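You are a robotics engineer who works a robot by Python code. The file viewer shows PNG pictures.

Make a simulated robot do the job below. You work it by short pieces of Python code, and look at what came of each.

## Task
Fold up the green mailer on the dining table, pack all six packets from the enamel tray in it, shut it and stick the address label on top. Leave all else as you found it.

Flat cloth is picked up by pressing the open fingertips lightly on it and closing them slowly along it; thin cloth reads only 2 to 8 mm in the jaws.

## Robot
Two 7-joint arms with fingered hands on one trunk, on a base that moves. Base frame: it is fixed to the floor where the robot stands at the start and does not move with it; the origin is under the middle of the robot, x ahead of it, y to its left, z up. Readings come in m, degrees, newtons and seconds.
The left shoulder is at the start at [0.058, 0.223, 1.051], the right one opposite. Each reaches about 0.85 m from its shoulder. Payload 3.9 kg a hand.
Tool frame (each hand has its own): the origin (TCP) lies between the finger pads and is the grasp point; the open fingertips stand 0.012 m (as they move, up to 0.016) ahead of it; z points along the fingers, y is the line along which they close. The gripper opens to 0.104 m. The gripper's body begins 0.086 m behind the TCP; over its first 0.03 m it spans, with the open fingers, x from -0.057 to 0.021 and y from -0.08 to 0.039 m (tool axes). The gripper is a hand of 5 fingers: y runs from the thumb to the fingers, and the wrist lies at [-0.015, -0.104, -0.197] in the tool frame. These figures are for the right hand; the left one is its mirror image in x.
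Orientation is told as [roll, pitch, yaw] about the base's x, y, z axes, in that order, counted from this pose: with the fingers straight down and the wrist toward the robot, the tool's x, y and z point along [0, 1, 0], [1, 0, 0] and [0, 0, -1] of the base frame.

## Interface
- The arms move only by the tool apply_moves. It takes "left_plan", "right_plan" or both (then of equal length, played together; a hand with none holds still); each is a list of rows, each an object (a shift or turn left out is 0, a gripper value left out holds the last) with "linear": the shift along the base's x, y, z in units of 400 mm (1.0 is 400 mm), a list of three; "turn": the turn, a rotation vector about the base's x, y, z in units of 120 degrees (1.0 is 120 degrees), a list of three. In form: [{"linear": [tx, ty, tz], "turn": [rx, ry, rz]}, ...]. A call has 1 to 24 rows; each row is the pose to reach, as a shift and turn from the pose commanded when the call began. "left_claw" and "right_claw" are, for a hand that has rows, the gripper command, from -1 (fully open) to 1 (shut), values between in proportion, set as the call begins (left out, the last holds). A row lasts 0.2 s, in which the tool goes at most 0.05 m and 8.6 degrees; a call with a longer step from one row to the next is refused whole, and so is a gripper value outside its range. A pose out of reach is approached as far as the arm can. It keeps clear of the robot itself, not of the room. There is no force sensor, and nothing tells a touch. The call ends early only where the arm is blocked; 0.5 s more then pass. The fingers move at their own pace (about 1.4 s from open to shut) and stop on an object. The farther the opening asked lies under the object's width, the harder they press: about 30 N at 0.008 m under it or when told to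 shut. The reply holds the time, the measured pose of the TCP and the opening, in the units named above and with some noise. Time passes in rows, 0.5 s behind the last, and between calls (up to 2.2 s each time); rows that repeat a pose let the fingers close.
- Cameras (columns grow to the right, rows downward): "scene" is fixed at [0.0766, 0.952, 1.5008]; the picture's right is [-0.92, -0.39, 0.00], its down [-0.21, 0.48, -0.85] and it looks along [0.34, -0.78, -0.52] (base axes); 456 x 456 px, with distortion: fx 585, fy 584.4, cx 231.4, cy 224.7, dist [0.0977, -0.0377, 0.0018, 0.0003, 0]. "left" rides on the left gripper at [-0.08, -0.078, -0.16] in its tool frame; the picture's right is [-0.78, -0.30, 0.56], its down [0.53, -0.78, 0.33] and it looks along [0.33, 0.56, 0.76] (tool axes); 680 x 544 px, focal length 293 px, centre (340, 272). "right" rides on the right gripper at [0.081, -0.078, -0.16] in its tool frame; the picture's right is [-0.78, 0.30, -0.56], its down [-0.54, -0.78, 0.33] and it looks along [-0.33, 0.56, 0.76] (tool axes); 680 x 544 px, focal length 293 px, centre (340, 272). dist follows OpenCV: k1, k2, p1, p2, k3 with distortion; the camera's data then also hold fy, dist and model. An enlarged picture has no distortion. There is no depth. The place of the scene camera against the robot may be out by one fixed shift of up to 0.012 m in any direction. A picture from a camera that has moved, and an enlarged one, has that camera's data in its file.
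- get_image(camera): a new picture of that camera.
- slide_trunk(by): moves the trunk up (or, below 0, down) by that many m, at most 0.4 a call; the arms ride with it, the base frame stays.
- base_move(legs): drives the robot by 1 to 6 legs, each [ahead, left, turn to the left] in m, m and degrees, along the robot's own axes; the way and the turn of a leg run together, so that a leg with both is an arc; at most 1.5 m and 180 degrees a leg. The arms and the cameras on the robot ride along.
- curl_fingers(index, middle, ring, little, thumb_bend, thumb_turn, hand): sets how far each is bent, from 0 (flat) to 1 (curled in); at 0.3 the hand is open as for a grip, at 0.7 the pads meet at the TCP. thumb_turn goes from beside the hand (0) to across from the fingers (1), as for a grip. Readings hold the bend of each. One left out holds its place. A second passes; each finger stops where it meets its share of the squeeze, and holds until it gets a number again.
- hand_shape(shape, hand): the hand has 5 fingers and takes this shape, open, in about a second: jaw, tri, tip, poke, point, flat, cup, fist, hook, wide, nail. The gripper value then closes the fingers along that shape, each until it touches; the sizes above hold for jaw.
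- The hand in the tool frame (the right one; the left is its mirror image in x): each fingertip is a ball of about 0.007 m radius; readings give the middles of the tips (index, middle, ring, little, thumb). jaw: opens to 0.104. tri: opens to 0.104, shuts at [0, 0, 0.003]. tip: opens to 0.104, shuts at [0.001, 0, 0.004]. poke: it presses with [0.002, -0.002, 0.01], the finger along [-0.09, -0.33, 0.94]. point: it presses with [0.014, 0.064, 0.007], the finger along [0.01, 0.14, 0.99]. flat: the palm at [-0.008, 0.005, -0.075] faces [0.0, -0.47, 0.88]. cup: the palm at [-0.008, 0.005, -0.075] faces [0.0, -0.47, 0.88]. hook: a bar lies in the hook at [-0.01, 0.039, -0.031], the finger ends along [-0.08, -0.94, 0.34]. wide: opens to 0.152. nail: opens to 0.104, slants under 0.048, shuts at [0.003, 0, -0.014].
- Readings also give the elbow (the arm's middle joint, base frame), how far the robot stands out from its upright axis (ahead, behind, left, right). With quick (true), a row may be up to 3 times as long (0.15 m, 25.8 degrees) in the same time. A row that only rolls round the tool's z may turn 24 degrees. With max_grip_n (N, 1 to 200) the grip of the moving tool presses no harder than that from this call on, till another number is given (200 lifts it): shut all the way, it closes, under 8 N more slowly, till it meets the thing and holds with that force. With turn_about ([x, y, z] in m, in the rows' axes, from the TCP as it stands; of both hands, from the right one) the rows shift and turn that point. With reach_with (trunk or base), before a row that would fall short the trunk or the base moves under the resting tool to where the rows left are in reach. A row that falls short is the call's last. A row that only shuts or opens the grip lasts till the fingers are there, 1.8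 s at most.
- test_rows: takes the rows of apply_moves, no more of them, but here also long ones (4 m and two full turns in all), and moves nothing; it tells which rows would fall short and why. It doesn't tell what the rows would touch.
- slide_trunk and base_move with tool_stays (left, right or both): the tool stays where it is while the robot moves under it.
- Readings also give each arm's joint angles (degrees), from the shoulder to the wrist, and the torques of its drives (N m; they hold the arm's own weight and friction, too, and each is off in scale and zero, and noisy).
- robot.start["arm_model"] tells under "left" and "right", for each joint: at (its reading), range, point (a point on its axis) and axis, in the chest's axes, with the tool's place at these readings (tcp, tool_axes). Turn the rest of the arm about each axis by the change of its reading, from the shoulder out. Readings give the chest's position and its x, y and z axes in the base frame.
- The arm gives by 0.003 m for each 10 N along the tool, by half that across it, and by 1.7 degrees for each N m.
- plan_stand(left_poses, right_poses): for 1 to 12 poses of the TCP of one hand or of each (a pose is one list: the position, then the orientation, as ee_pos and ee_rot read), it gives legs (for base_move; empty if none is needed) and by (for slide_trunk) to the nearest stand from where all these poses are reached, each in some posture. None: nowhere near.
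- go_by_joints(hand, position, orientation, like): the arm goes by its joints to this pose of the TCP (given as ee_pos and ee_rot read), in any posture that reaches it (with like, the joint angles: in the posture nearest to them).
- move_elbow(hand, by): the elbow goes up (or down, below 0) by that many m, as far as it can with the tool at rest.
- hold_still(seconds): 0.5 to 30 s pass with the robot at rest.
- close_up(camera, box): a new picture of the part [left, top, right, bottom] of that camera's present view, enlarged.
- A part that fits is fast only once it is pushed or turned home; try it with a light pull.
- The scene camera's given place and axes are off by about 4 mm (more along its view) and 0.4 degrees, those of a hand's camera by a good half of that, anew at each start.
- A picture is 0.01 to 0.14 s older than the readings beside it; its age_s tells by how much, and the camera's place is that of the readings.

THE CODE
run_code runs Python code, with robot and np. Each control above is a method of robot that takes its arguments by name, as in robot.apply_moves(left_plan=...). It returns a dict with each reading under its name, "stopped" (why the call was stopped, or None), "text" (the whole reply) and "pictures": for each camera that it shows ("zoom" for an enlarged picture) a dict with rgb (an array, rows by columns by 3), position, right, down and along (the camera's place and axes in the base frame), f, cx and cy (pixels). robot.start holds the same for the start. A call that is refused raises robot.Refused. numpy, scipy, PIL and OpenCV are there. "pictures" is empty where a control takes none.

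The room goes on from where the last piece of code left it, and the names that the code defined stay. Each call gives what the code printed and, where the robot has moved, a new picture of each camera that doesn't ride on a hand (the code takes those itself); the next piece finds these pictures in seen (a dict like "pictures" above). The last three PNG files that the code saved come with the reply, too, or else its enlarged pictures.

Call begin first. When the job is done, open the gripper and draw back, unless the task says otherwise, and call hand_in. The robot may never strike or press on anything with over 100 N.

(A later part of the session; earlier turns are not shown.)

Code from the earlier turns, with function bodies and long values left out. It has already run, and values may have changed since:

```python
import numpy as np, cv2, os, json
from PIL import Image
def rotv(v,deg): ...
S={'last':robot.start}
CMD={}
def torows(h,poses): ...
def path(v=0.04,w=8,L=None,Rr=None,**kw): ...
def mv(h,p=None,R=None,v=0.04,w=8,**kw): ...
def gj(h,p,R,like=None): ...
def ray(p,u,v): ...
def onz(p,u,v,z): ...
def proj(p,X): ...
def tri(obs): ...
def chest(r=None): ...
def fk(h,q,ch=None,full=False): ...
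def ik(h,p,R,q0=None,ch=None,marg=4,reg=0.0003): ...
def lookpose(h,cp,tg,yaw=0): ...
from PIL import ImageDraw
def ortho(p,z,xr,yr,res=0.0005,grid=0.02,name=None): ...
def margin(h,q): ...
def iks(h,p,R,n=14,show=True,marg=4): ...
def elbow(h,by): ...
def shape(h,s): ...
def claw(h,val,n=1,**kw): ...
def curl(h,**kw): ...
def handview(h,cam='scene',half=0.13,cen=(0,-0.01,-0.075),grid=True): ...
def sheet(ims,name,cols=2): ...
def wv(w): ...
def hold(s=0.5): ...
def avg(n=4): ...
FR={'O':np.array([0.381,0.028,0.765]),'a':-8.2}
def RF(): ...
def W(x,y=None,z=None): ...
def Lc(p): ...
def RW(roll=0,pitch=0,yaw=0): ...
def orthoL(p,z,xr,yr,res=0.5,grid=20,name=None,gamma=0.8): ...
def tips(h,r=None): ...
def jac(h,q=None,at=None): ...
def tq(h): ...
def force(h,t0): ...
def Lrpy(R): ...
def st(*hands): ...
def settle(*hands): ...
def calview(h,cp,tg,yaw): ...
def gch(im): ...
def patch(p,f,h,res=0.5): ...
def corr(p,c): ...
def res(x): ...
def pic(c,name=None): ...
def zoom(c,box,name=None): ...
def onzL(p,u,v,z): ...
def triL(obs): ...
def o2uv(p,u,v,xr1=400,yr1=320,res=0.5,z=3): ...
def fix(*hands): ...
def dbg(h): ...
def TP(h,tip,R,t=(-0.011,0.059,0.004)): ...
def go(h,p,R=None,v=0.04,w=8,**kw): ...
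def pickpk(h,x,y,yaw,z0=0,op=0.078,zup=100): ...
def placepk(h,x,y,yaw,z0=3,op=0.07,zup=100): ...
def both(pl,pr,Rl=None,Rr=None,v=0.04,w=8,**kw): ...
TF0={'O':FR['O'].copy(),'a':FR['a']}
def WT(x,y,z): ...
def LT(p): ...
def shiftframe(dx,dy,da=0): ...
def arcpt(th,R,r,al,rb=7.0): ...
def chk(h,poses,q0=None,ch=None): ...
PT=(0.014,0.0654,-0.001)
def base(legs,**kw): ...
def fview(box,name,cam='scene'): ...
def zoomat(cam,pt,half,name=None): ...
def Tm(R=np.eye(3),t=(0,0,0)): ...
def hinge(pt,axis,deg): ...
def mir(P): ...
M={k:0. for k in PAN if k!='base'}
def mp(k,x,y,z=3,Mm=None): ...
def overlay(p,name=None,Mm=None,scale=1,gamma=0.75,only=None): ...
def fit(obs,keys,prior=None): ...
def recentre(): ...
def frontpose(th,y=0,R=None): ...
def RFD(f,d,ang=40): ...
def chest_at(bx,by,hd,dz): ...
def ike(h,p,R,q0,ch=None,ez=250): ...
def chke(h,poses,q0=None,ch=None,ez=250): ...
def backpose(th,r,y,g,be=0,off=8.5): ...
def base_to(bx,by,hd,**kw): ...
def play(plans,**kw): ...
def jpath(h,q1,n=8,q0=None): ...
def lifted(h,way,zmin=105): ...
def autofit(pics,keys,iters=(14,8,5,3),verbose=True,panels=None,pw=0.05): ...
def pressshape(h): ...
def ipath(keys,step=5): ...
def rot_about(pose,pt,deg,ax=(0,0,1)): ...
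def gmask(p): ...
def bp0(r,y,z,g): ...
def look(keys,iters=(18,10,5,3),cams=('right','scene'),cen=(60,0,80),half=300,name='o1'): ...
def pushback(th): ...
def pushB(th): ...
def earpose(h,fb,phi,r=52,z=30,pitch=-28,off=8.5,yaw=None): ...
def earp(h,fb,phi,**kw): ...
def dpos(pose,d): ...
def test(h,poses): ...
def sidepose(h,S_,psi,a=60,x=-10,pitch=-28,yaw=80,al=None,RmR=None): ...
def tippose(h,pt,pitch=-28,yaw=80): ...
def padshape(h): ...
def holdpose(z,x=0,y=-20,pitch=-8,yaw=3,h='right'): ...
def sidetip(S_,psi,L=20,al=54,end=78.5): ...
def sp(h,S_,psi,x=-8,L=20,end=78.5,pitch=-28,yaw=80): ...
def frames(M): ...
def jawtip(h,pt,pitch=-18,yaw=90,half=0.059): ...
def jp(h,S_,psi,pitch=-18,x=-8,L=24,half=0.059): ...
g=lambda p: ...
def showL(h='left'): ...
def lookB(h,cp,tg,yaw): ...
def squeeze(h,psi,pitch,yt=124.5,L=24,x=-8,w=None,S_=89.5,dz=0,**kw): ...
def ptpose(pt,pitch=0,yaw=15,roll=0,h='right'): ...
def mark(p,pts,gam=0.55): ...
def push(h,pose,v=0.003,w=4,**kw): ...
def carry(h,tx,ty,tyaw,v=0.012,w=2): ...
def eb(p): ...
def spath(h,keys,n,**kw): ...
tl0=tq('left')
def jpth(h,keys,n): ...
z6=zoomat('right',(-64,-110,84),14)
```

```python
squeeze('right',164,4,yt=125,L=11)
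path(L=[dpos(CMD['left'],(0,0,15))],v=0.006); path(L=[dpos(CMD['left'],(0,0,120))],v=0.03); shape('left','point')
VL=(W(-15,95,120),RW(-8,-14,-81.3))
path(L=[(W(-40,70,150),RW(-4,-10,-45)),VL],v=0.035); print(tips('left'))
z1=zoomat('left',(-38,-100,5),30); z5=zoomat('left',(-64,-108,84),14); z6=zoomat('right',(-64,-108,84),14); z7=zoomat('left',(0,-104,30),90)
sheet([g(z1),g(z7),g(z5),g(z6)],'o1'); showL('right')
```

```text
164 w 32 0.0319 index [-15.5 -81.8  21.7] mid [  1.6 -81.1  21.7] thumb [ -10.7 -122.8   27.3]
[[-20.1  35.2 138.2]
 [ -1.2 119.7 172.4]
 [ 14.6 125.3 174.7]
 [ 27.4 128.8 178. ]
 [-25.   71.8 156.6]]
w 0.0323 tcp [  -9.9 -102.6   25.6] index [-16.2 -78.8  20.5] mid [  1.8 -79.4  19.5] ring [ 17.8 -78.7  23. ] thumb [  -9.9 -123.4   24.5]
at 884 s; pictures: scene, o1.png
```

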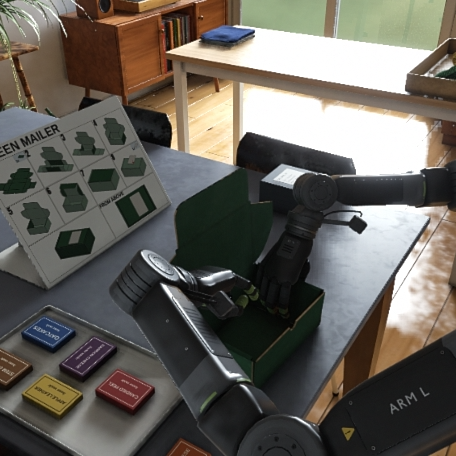

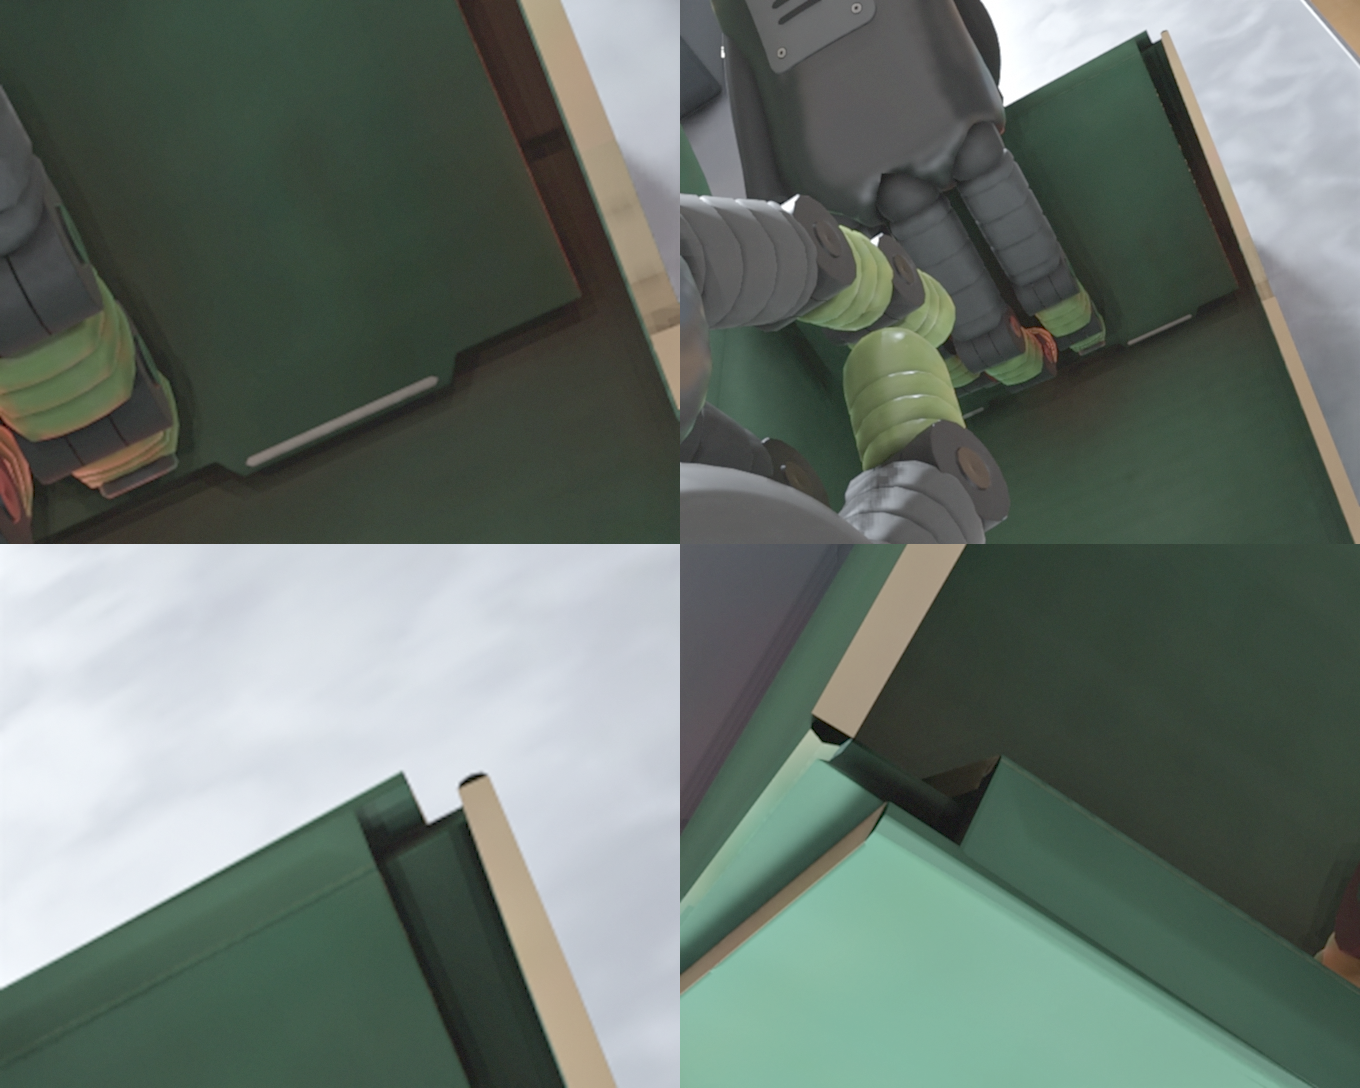

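```python
ims=[]
squeeze('right',170,5,yt=124,L=10.5); ims.append(g(zoomat('left',(-38,-100,5),30)))
squeeze('right',176,6,yt=124,L=10); ims.append(g(zoomat('left',(-38,-100,5),30)))
squeeze('right',180,6,yt=123,L=9.5); ims.append(g(zoomat('left',(-38,-100,5),30)))
claw('right',1,n=3,max_grip_n=14); hold(0.5); showL('right'); ims.append(g(zoomat('left',(-38,-100,5),30)))
sheet(ims,'o1')
z5=zoomat('left',(-64,-108,84),14); z6=zoomat('right',(-64,-108,84),14); sheet([g(z5),g(z6)],'o2')
```

```text
170 w 25 0.0237 index [-17.3 -86.4  19.5] mid [  0.2 -85.1  19.7] thumb [ -10.5 -119.1   23.8]
176 w 18 0.022 index [-15.4 -90.8  16.7] mid [  1.8 -88.8  16.5] thumb [  -9.4 -117.4   21.2]
180 w 12 0.0169 index [-15.4 -95.2  15. ] mid [  0.9 -95.2  17. ] thumb [ -10.5 -113.8   20.5]
w 0.0134 tcp [ -10.6 -109.1   22.6] index [-16.7 -95.8  16.2] mid [ -0.1 -94.3  18.4] ring [ 17.  -95.1  21.6] thumb [ -10.8 -114.7   22. ]
at 889 s; pictures: scene, o1.png, o2.png
```

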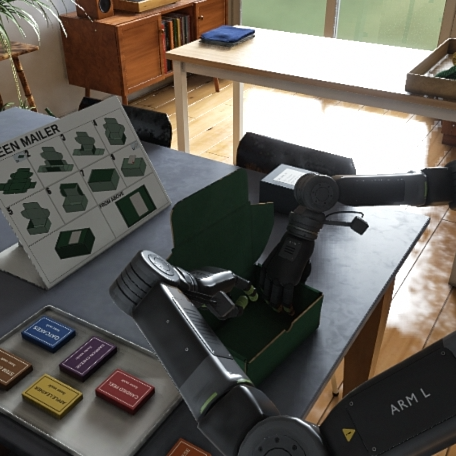

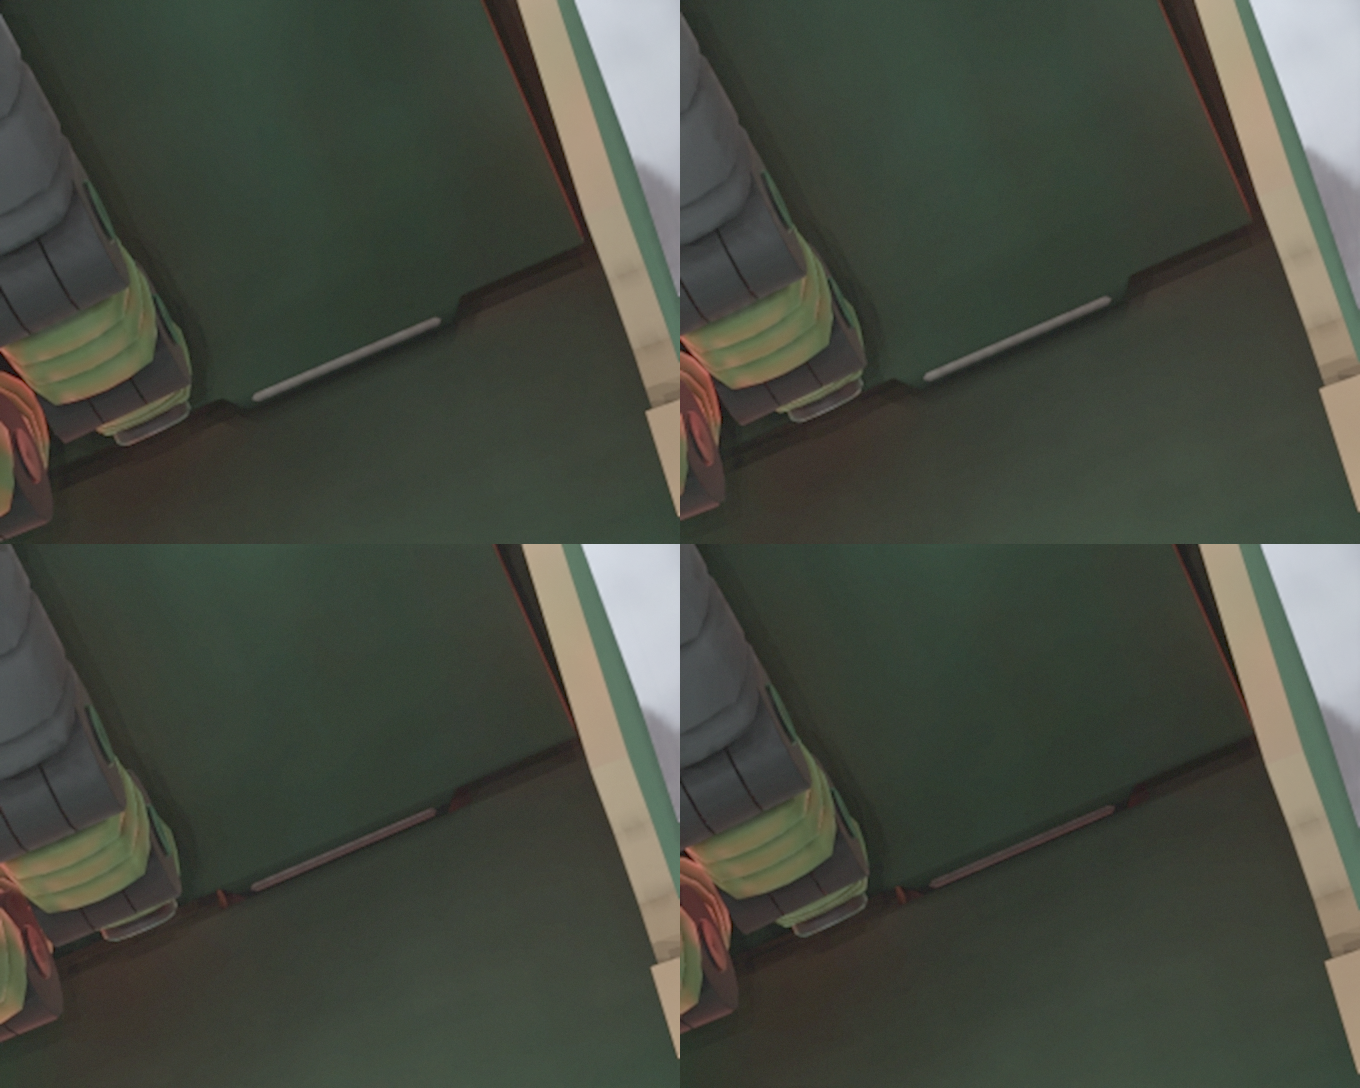

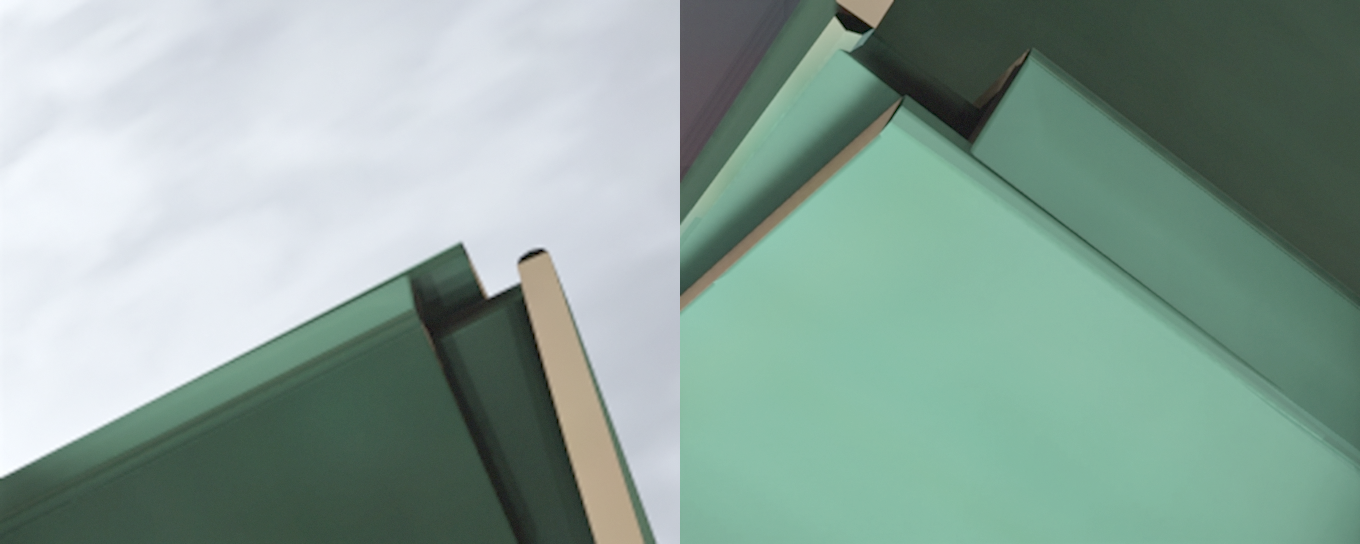

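```python
claw('right',1,n=3,max_grip_n=22); hold(0.5); showL('right'); t0=tq('right'); ims=[g(zoomat('left',(-38,-104,5),26))]
PR0=CMD['right']
for dz in (4,8):
    path(Rr=[dpos(PR0,(0,0,-dz))],v=0.003); print(force('right',t0)); showL('right'); ims.append(g(zoomat('left',(-38,-104,5),26)))
path(Rr=[PR0],v=0.004)
z5=zoomat('left',(-64,-108,84),14); z6=zoomat('right',(-64,-108,84),14); ims+=[g(zoomat('left',(-38,-104,5),26)),g(z5),g(z6)]
sheet(ims,'o1')
```

```text
w 0.0124 tcp [ -10.8 -109.2   22.5] index [-15.5 -95.3  17.2] mid [  0.4 -95.2  18.1] ring [ 16.7 -96.1  20.7] thumb [ -10.5 -114.1   21.5]
[-1.9 -1.7  4.2]
w 0.0124 tcp [ -10.7 -108.9   22.2] index [-15.3 -95.1  16.9] mid [  0.6 -94.9  17.8] ring [ 16.9 -95.9  20.5] thumb [ -10.4 -113.9   21.2]
[-3.  -3.  10.5]
w 0.0128 tcp [ -12.2 -108.6   20. ] index [-16.7 -95.6  15.6] mid [ -1.8 -96.5  16.9] ring [ 15.5 -95.6  19.8] thumb [ -12.2 -114.4   19.5]
at 892 s; pictures: scene, o1.png
```

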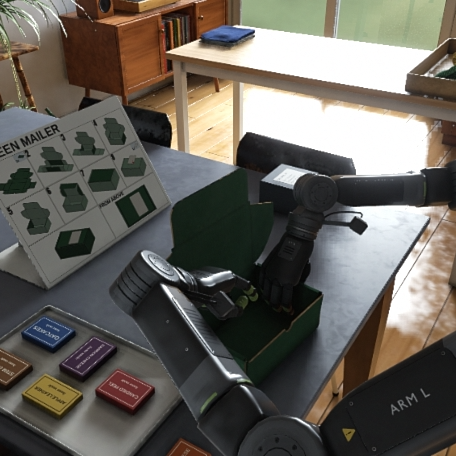

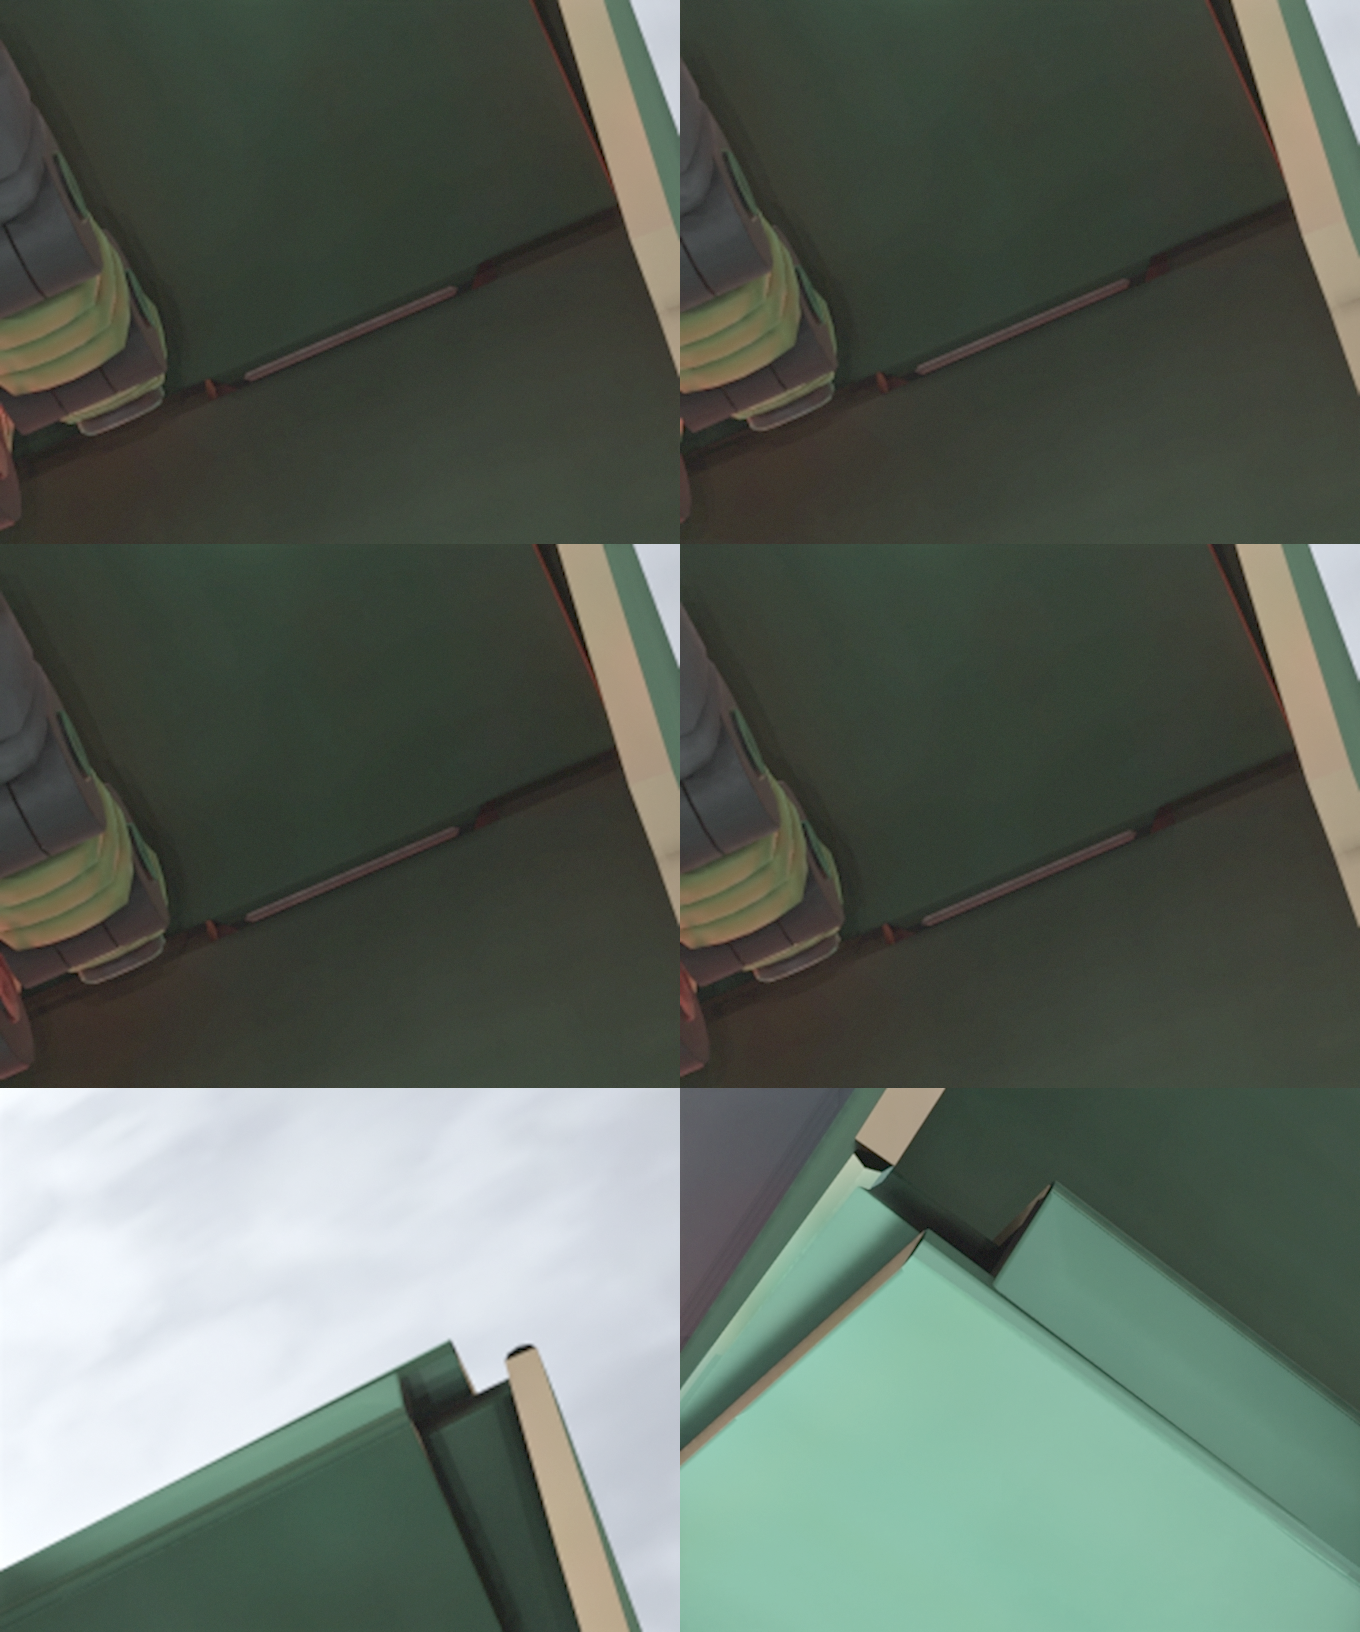

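```python
print(triL([(z5,410,328),(z6,375,94)]),triL([(z5,451,252),(z6,246,143)]))
ims=[]
for w_ in (0.016,0.022,0.036):
    claw('right',wv(w_),n=3); showL('right'); ims.append(g(zoomat('left',(-38,-104,5),26)))
ims.append(g(zoomat('left',(-64,-108,84),14)))
sheet(ims,'o1')
```

```text
(array([-67.1, -97.5,  83.5]), [array([-4.5,  1.4]), array([-5.2, -3.3])]) (array([ -71.6, -104.5,   83.2]), [array([-2.5,  0.9]), array([-3.1, -1.9])])
w 0.0164 tcp [  -9.6 -110.2   19.1] index [-14.5 -94.7  13.9] mid [  1.7 -95.5  15.1] ring [ 18.8 -96.7  17.5] thumb [  -9.1 -118.2   18. ]
w 0.0206 tcp [  -9.6 -110.2   19.1] index [-15.9 -93.1  13.3] mid [  1.2 -92.9  13. ] ring [ 18.6 -90.9  17. ] thumb [  -9.3 -129.7   17.9]
w 0.0344 tcp [  -9.6 -110.1   19.1] index [-15.6 -85.2  12.4] mid [  1.5 -85.2  11.9] ring [ 18.4 -84.4  14.9] thumb [ -10.  -137.    19.2]
at 895 s; pictures: scene, o1.png
```

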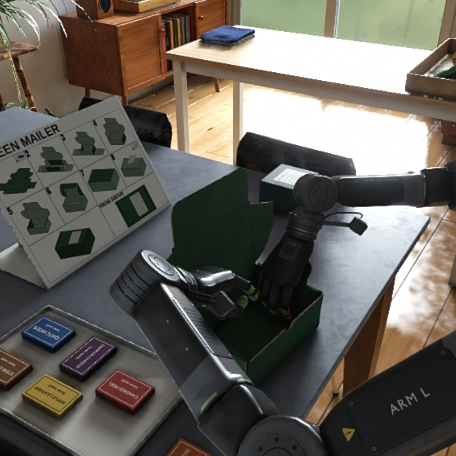

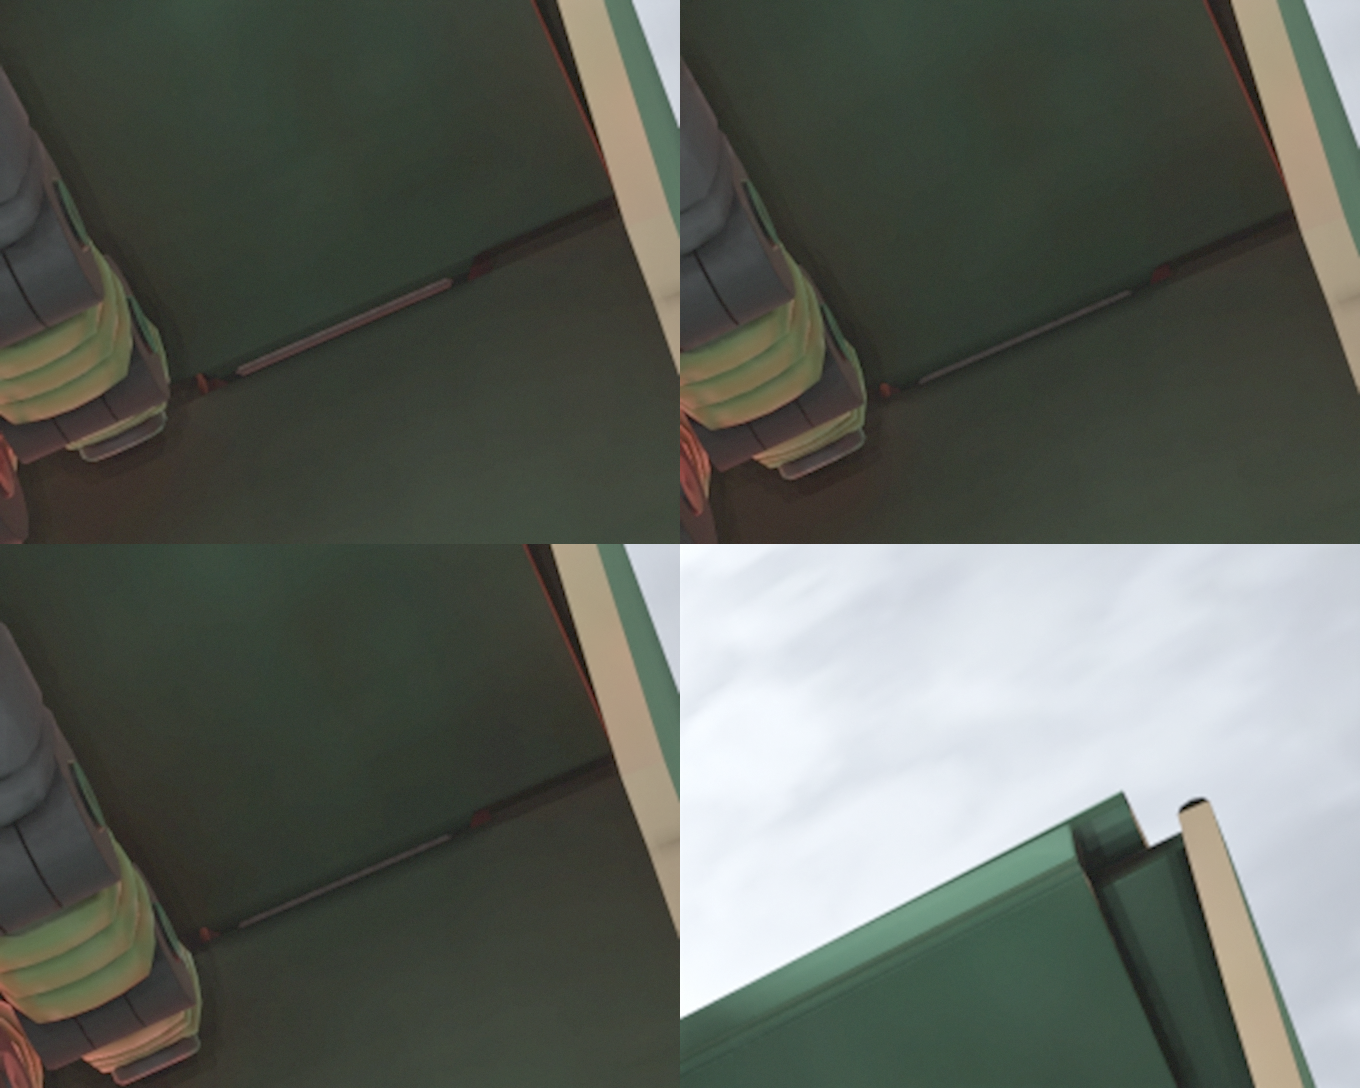

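```python
claw('right',wv(0.055),n=3,max_grip_n=200)
path(Rr=[dpos(CMD['right'],(0,-6,60))],v=0.015); path(Rr=[dpos(CMD['right'],(-10,-25,60))],v=0.03)
shape('right','fist'); shape('left','fist')
VR=(W(-15,-95,120),RW(8,-14,81.3)); path(Rr=[VR],v=0.03)
M.update(SR=90.,psiR=180.,eFR=90.,eBR=90.,y=5.)
pics=look(['x','y','yaw','F','B'],cams=('right','scene','left'))
a=zoomat('left',(0,-104+M['y'],5),62); b=zoomat('right',(0,104+M['y'],5),62)
gg=lambda p,gm=0.4:(255*(p['rgb']/255)**gm).astype(np.uint8)
sheet([gg(a),gg(b)],'o2')
```

```text
{'x': 5.2, 'y': 4.3, 'yaw': -1.9, 'F': 88.9, 'B': 86.4} n 996 med 1.05
at 903 s; pictures: scene, o1.png, o2.png
```

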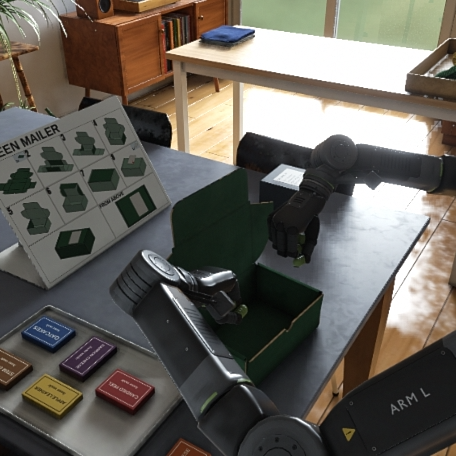

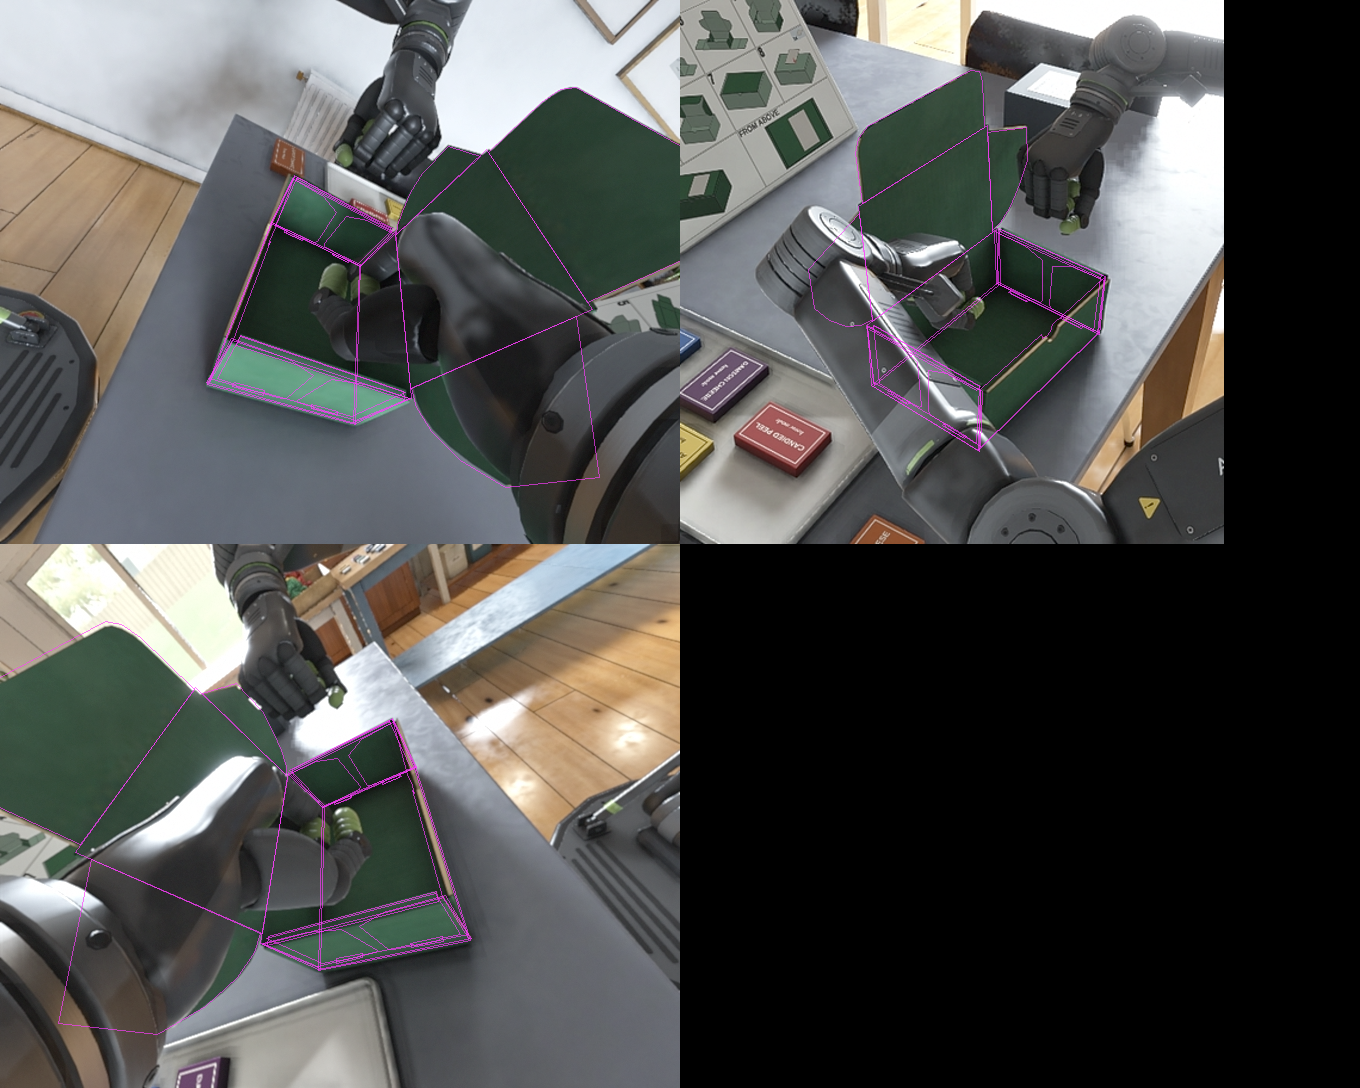

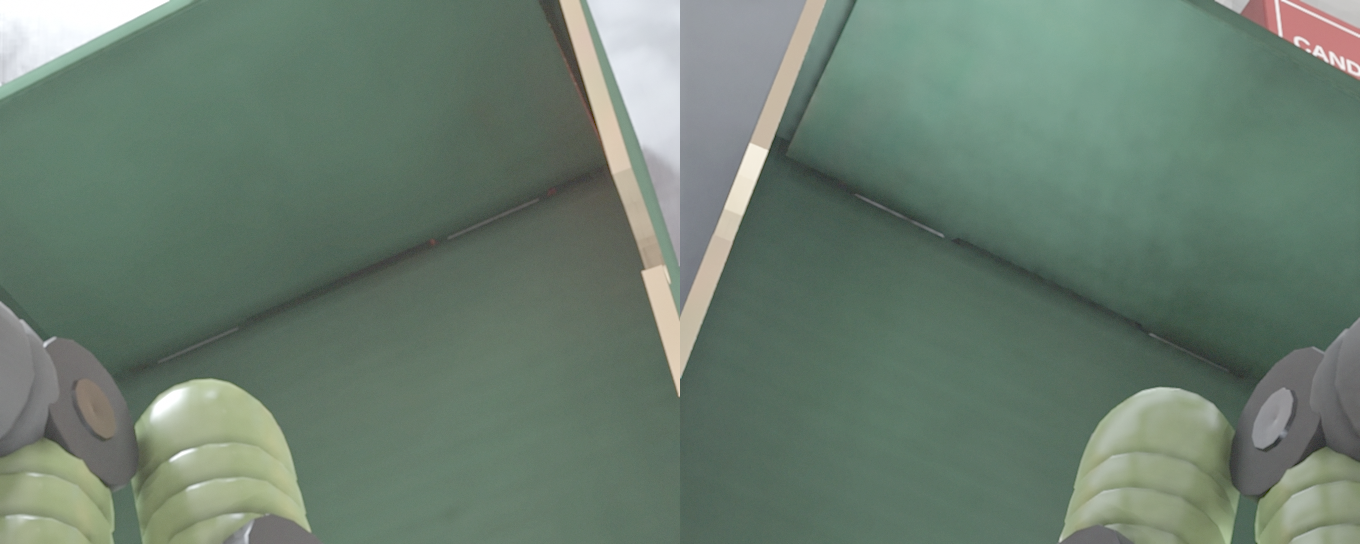

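```python
recentre(); BOX=dict(O=FR['O'].copy(),a=FR['a'])
def useT(): FR['O']=TF0['O'].copy(); FR['a']=TF0['a']
def useB(): FR['O']=BOX['O'].copy(); FR['a']=BOX['a']
path(L=[(W(-50,150,170),RW(0,-10,-70))],Rr=[(W(-50,-150,170),RW(0,-10,60))],v=0.035)
useT()
x,y,h=S['last']['robot x, y, heading']; print('base',Lc([x,y,0]),h-FR['a'])
ps=[(W(-60,400,200),RW(0,0,-45)),(W(20,470,170),RW(0,-5,-20))]
chke('left',ps)
path(L=ps,v=0.04); shape('left','tri')
a=pic('left'); c=zoomat('scene',(130,400,10),260)
print(Lc(a['position']))
o1=orthoL(a,18,(-150,370),(270,540),0.6); o2=orthoL(c,18,(-150,370),(270,540),0.6)
sheet([o1,o2],'o1'); Image.fromarray(g(a)).save('o2.png')
```

```text
frame in table coords [-41.9 170.7   0. ] -7.485299239862114
base [-526.7  139.4 -760.5] -2.200000000000001
   [-60. 400. 200.] [ 32.  48. -13. 109.  69. -85. -14.] 30 0.0 elbow [-363.  597.  250.] wrist [-123.  484.  397.]
   [ 20. 470. 170.] [ 32.  48. -14.  96.  56. -71.  -2.] 44 0.0 elbow [-363.  597.  250.] wrist [-89. 526. 357.]
[-91.7 427.4 323. ]
at 909 s; pictures: scene, o1.png, o2.png
```

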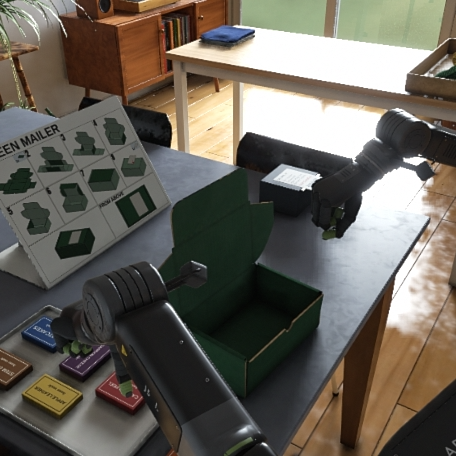

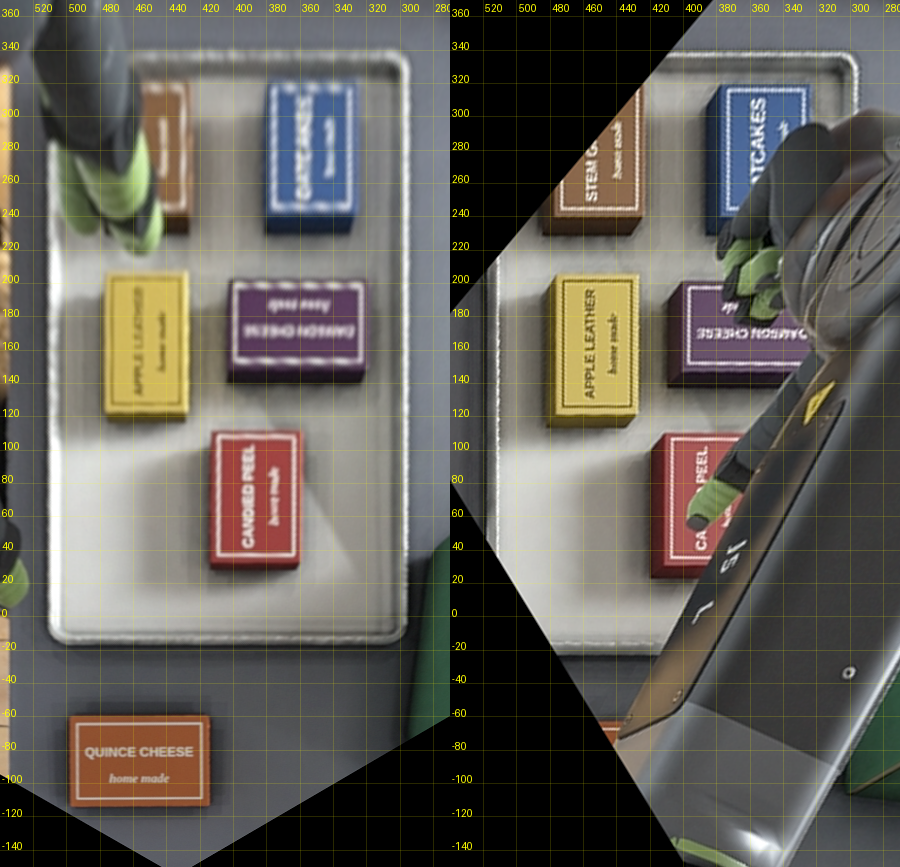

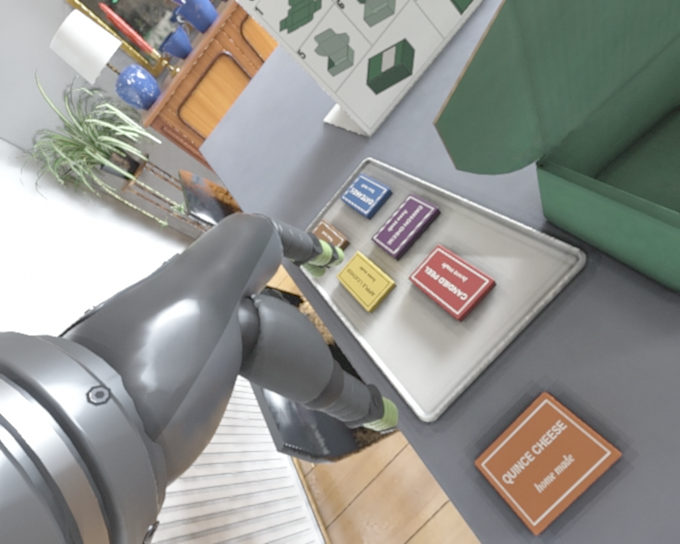

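```python
shape('left','point')
ps=[(W(-80,440,200),RW(0,-5,-70)),(W(-130,440,170),RW(0,-20,-128))]
chke('left',ps)
path(L=ps,v=0.04)
a=pic('left'); print(Lc(a['position']), np.round(a['along']@RF(),2))
im=Image.fromarray(g(a)); d=ImageDraw.Draw(im)
x,y,h=S['last']['robot x, y, heading']; bc=Lc([x,y,0])
for dx in (0,100,150,200,250):
    pts=[tuple(proj(a,W(bc[0]+dx,bc[1],z))[0]) for z in (-300,-150,-40,0,100)]
    d.line(pts,fill=(255,0,0)); d.text(pts[3],str(dx),fill=(255,255,0))
im.save('o1.png'); print(S['last']['stands out'])
```

```text
[-80. 440. 200.] [ 29.  49.  -5.  98.  88. -93. -47.] 22 0.0 elbow [-374.  604.  250.] wrist [-107.  559.  387.]
   [-130.  440.  170.] [  54.   53.  -48.   71.  121. -113. -103.] 2 0.0 elbow [-316.  606.  315.] wrist [-16. 561. 320.]
[-111.3  590.5  292.6] [-0.22 -0.82 -0.53]
[0.55, 0.361, 0.546, 0.515]
at 914 s; pictures: scene, o1.png
```

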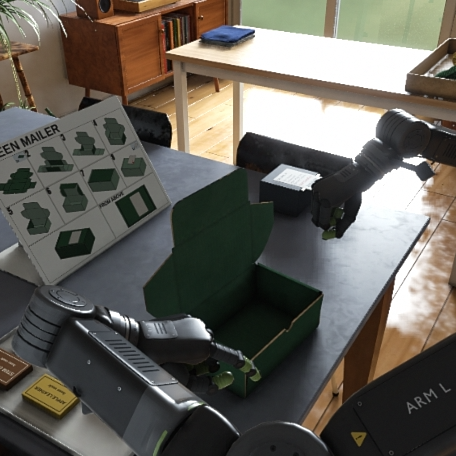

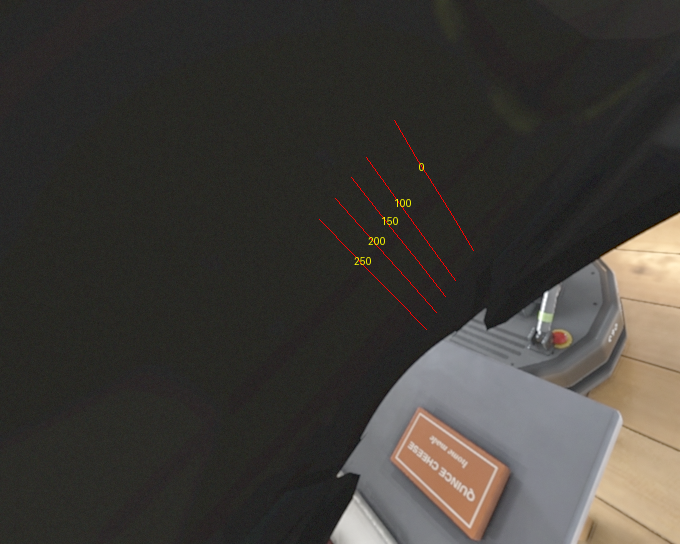

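```python
st('left')
ps=[(W(-120,440,170),RW(0,-20,-90)),(W(-200,430,170),RW(-20,-45,-85))]
chke('left',ps)
path(L=ps,v=0.04); st('left')
def trunkview(cam):
    a=pic(cam); im=Image.fromarray(g(a)); d=ImageDraw.Draw(im)
    x,y,h=S['last']['robot x, y, heading']
    for dx in (0,100,150,200,250):
        P=np.array([x,y,0])+rotv([0,0,1],h)@[dx/1000,0,0]
        pts=[tuple(proj(a,P+[0,0,z])[0]) for z in (0.46,0.6,0.72,0.76,0.86)]
        d.line(pts,fill=(255,0,0)); d.text(pts[3],str(dx),fill=(255,255,0))
    return im
trunkview('left').save('o1.png')
```

```text
L tcp [-128.7  442.1  170.4] rpy [  -0.2  -20.1 -127.9] err [1.3 2.1 0.4] w 0.0001 bend [0.29, 1.0, 1.0, 1.0, 0.98, 0.87] q [  52   51  -43   71  118 -115 -102]
   [-120.  440.  170.] [ 22.  52.  -6.  89. 110. -95. -74.] 20 0.0 elbow [-400.  614.  250.] wrist [-105.  606.  320.]
   [-200.  430.  170.] [  11.   55.  -10.   82.  139. -100.  -80.] 15 0.0 elbow [-438.  626.  250.] wrist [-136.  638.  224.]
L tcp [-200.5  431.2  174.7] rpy [-19.6 -45.2 -85.3] err [-0.5  1.2  4.7] w 0.0001 bend [0.29, 1.0, 1.0, 1.0, 0.98, 0.87] q [ 24  69 -38  82 155 -91 -93]
at 916 s; pictures: scene, o1.png
```

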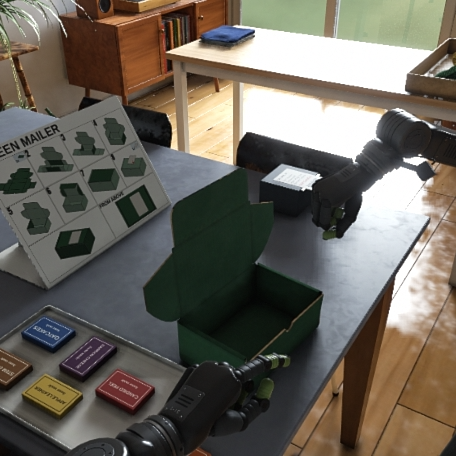

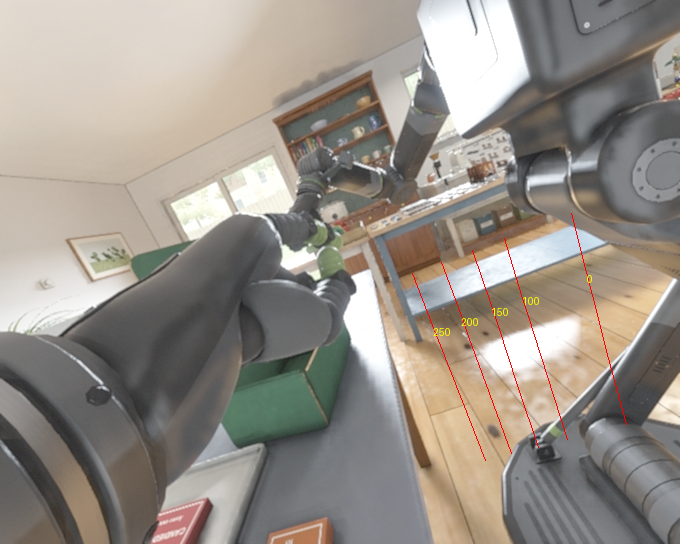

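```python
path(L=[(W(-120,440,190),RW(0,-20,-80))],v=0.04)
useB()
path(L=[(W(-20,230,170),RW(0,-15,-70))],Rr=[(W(-30,-90,150),RW(0,-10,35))],v=0.04)
base_to(-395,0,0,tool_stays='both'); st()
print(LT(np.array(S['last']['left_elbow'])),LT(np.array(S['last']['right_elbow'])))
def dustp(h,dl,xc=82,r=50,z=152,off=8.5,pitch=None,yaw=None):
    sg=1 if h=='left' else -1; t=np.radians(dl)
    xy=np.array([xc,sg*102])+r*np.array([-np.sin(t),sg*np.cos(t)])+off*np.array([np.cos(t),sg*np.sin(t)])
    if yaw is None: yaw=np.interp(dl,[0,60,130],[94,72,45])
    if pitch is None: pitch=np.interp(dl,[20,100],[-15,-8])
    R=RW(0,pitch,-sg*yaw); return TP(h,(xy[0],xy[1],z),R,PT),R
for h in ('left','right'):
    chke(h,[dpos(dustp(h,-14),(0,40 if h=='left' else -40,0))]+[dustp(h,d) for d in (-14,40,90,130)],ez=300)
chke('right',[holdpose(0,8,-25,-9,yaw=5)])
pics=look(['x','y','yaw','B'],cams=('right','left'))
```

```text
base [-0.0228, 0.3075, -15.7] None chest [-419.7   -3.4  432.9]
L tcp [-21.9 231.1 169.9] rpy [ -0.1 -15.1 -70.1] err [0. 0. 0.] w 0.0001 bend [0.29, 1.0, 1.0, 1.0, 0.98, 0.87] q [ 32  76 -42 116 114 -47 -53]
R tcp [-32.8 -89.9 151.8] rpy [-0.3 -9.8 34.6] err [0. 0. 0.] w 0.0001 bend [1.0, 1.0, 1.0, 1.0, 0.86, 0.85] q [ 27  41 -44 137  29 -76  31]
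[-289.6  739.3  359.6] [-351.9 -223.2  207.1]
   [120.7 250.2 134.1] [ 58.  40. -48.  57. 111. -89. -87.] 26 0.0 elbow [-156.  421.  300.] wrist [146. 401. 298.]
   [120.7 210.2 134.1] [ 59.  39. -52.  62. 112. -83. -83.] 32 0.0 elbow [-152.  416.  300.] wrist [146. 361. 298.]
   [ 58.4 210.7 136. ] [ 47.  55. -49.  92. 109. -63. -61.] 52 0.0 elbow [-231.  482.  300.] wrist [ 46. 358. 304.]
   [ 12.4 173.5 140.9] [ 38.  60. -47. 116.  80. -51. -19.] 28 0.0 elbow [-266.  499.  300.] wrist [-41. 297. 320.]
   [  2.4 132.  141.9] [ 45.  58. -58. 126.  52. -53.  20.] 18 0.0 elbow [-244.  489.  300.] wrist [-80. 235. 323.]
   [ 120.7 -250.2  134.1] [ 58.  40. -47.  57. 110. -88. -87.] 27 0.0 elbow [-156. -423.  300.] wrist [ 146. -401.  298.]
   [ 120.7 -210.2  134.1] [ 59.  39. -52.  62. 112. -83. -83.] 32 0.0 elbow [-152. -418.  300.] wrist [ 146. -361.  298.]
   [  58.4 -210.7  136. ] [ 46.  55. -49.  92. 108. -63. -61.] 52 0.0 elbow [-230. -484.  300.] wrist [  46. -358.  304.]
   [  12.4 -173.5  140.9] [ 38.  60. -47. 116.  80. -51. -19.] 28 0.0 elbow [-264. -501.  300.] wrist [ -40. -297.  320.]
   [   2.4 -132.   141.9] [ 45.  57. -58. 126.  51. -53.  20.] 18 0.0 elbow [-242. -490.  300.] wrist [ -80. -235.  323.]
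   [-31.3 -25.4  -2.2] [  55.   25. -105.  114.    1.  -84.  100.] 30 0.0 elbow [-138. -345.  249.] wrist [-164.  -52.  176.]
{'x': -0.0, 'y': 0.2, 'yaw': 0.2, 'B': 86.1} n 703 med 0.98
at 924 s; pictures: scene, o1.png
```

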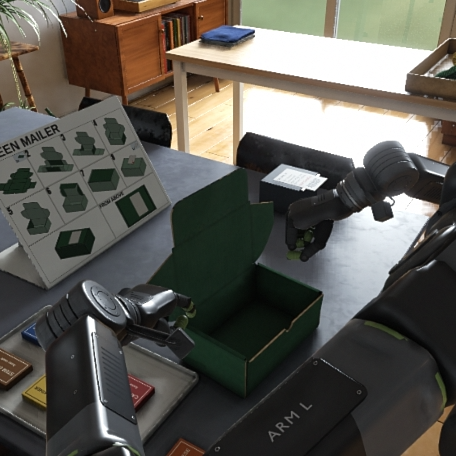

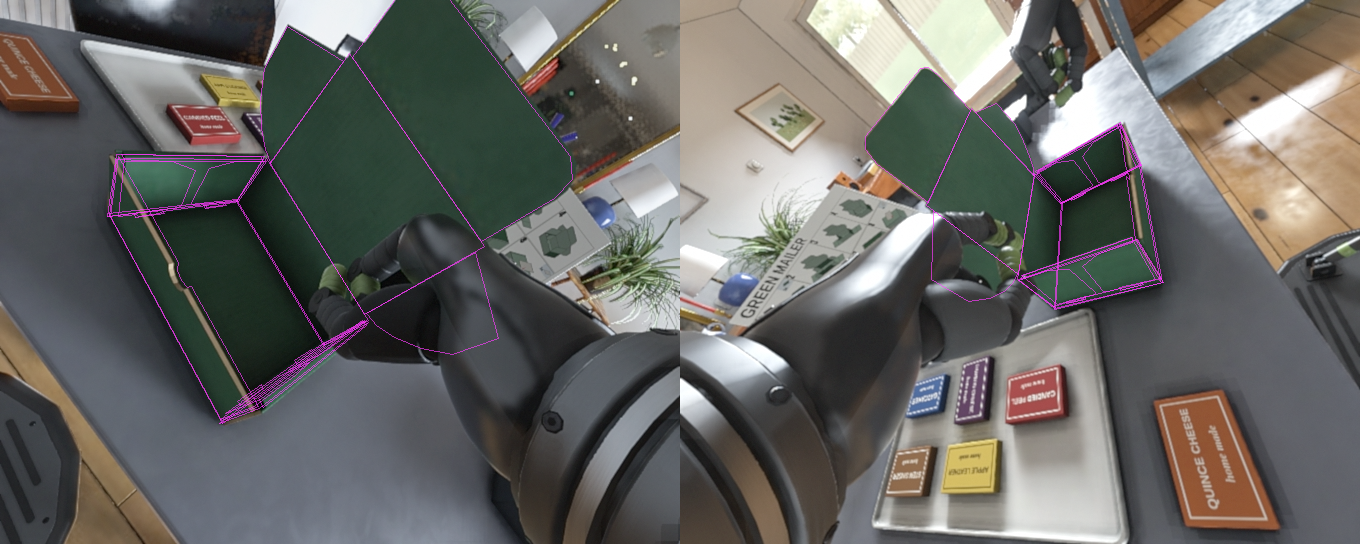

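```python
M['F']=85.; recentre(); BOX=dict(O=FR['O'].copy(),a=FR['a'])
path(Rr=[holdpose(135,8,-22,-8,yaw=5)],v=0.03); padshape('right')
path(Rr=[holdpose(22,13,-22,-8,yaw=5)],v=0.02); fix('right'); t0=tq('right')
for z in (8,3,0):
    path(Rr=[holdpose(z,13,-22,-8,yaw=5)],v=0.004); print(z,tips('right')[:3,2],force('right',t0))
pD=dustp('left',-16)
path(L=[dpos(pD,(-60,50,10)),dpos(pD,(0,45,0))],v=0.03); fix('left'); path(L=[pD],v=0.012); print(tips('left')[[0,4]])
pics=look([],cams=('right','scene','left'))
```

```text
frame in table coords [-41.9 170.9   0. ] -7.273360807454484
[[0.0056, 0.0388, 0.0038], [-0.0111, 0.0375, 0.0041], [-0.0279, 0.0421, 0.0], [-0.0474, 0.0417, -0.0123], [0.1066, -0.0464, -0.0889]]
8 [10.8 10.3 15.1] [-0.3 -0.3  1.9]
3 [11.2 10.6 15.3] [-0.7 -2.9 12.6]
0 [ 9.5 10.5 13.6] [-0.9 -1.3 14.9]
[[103.  150.  147.4]
 [100.9 188.  165.6]]
at 938 s; pictures: scene, o1.png
```

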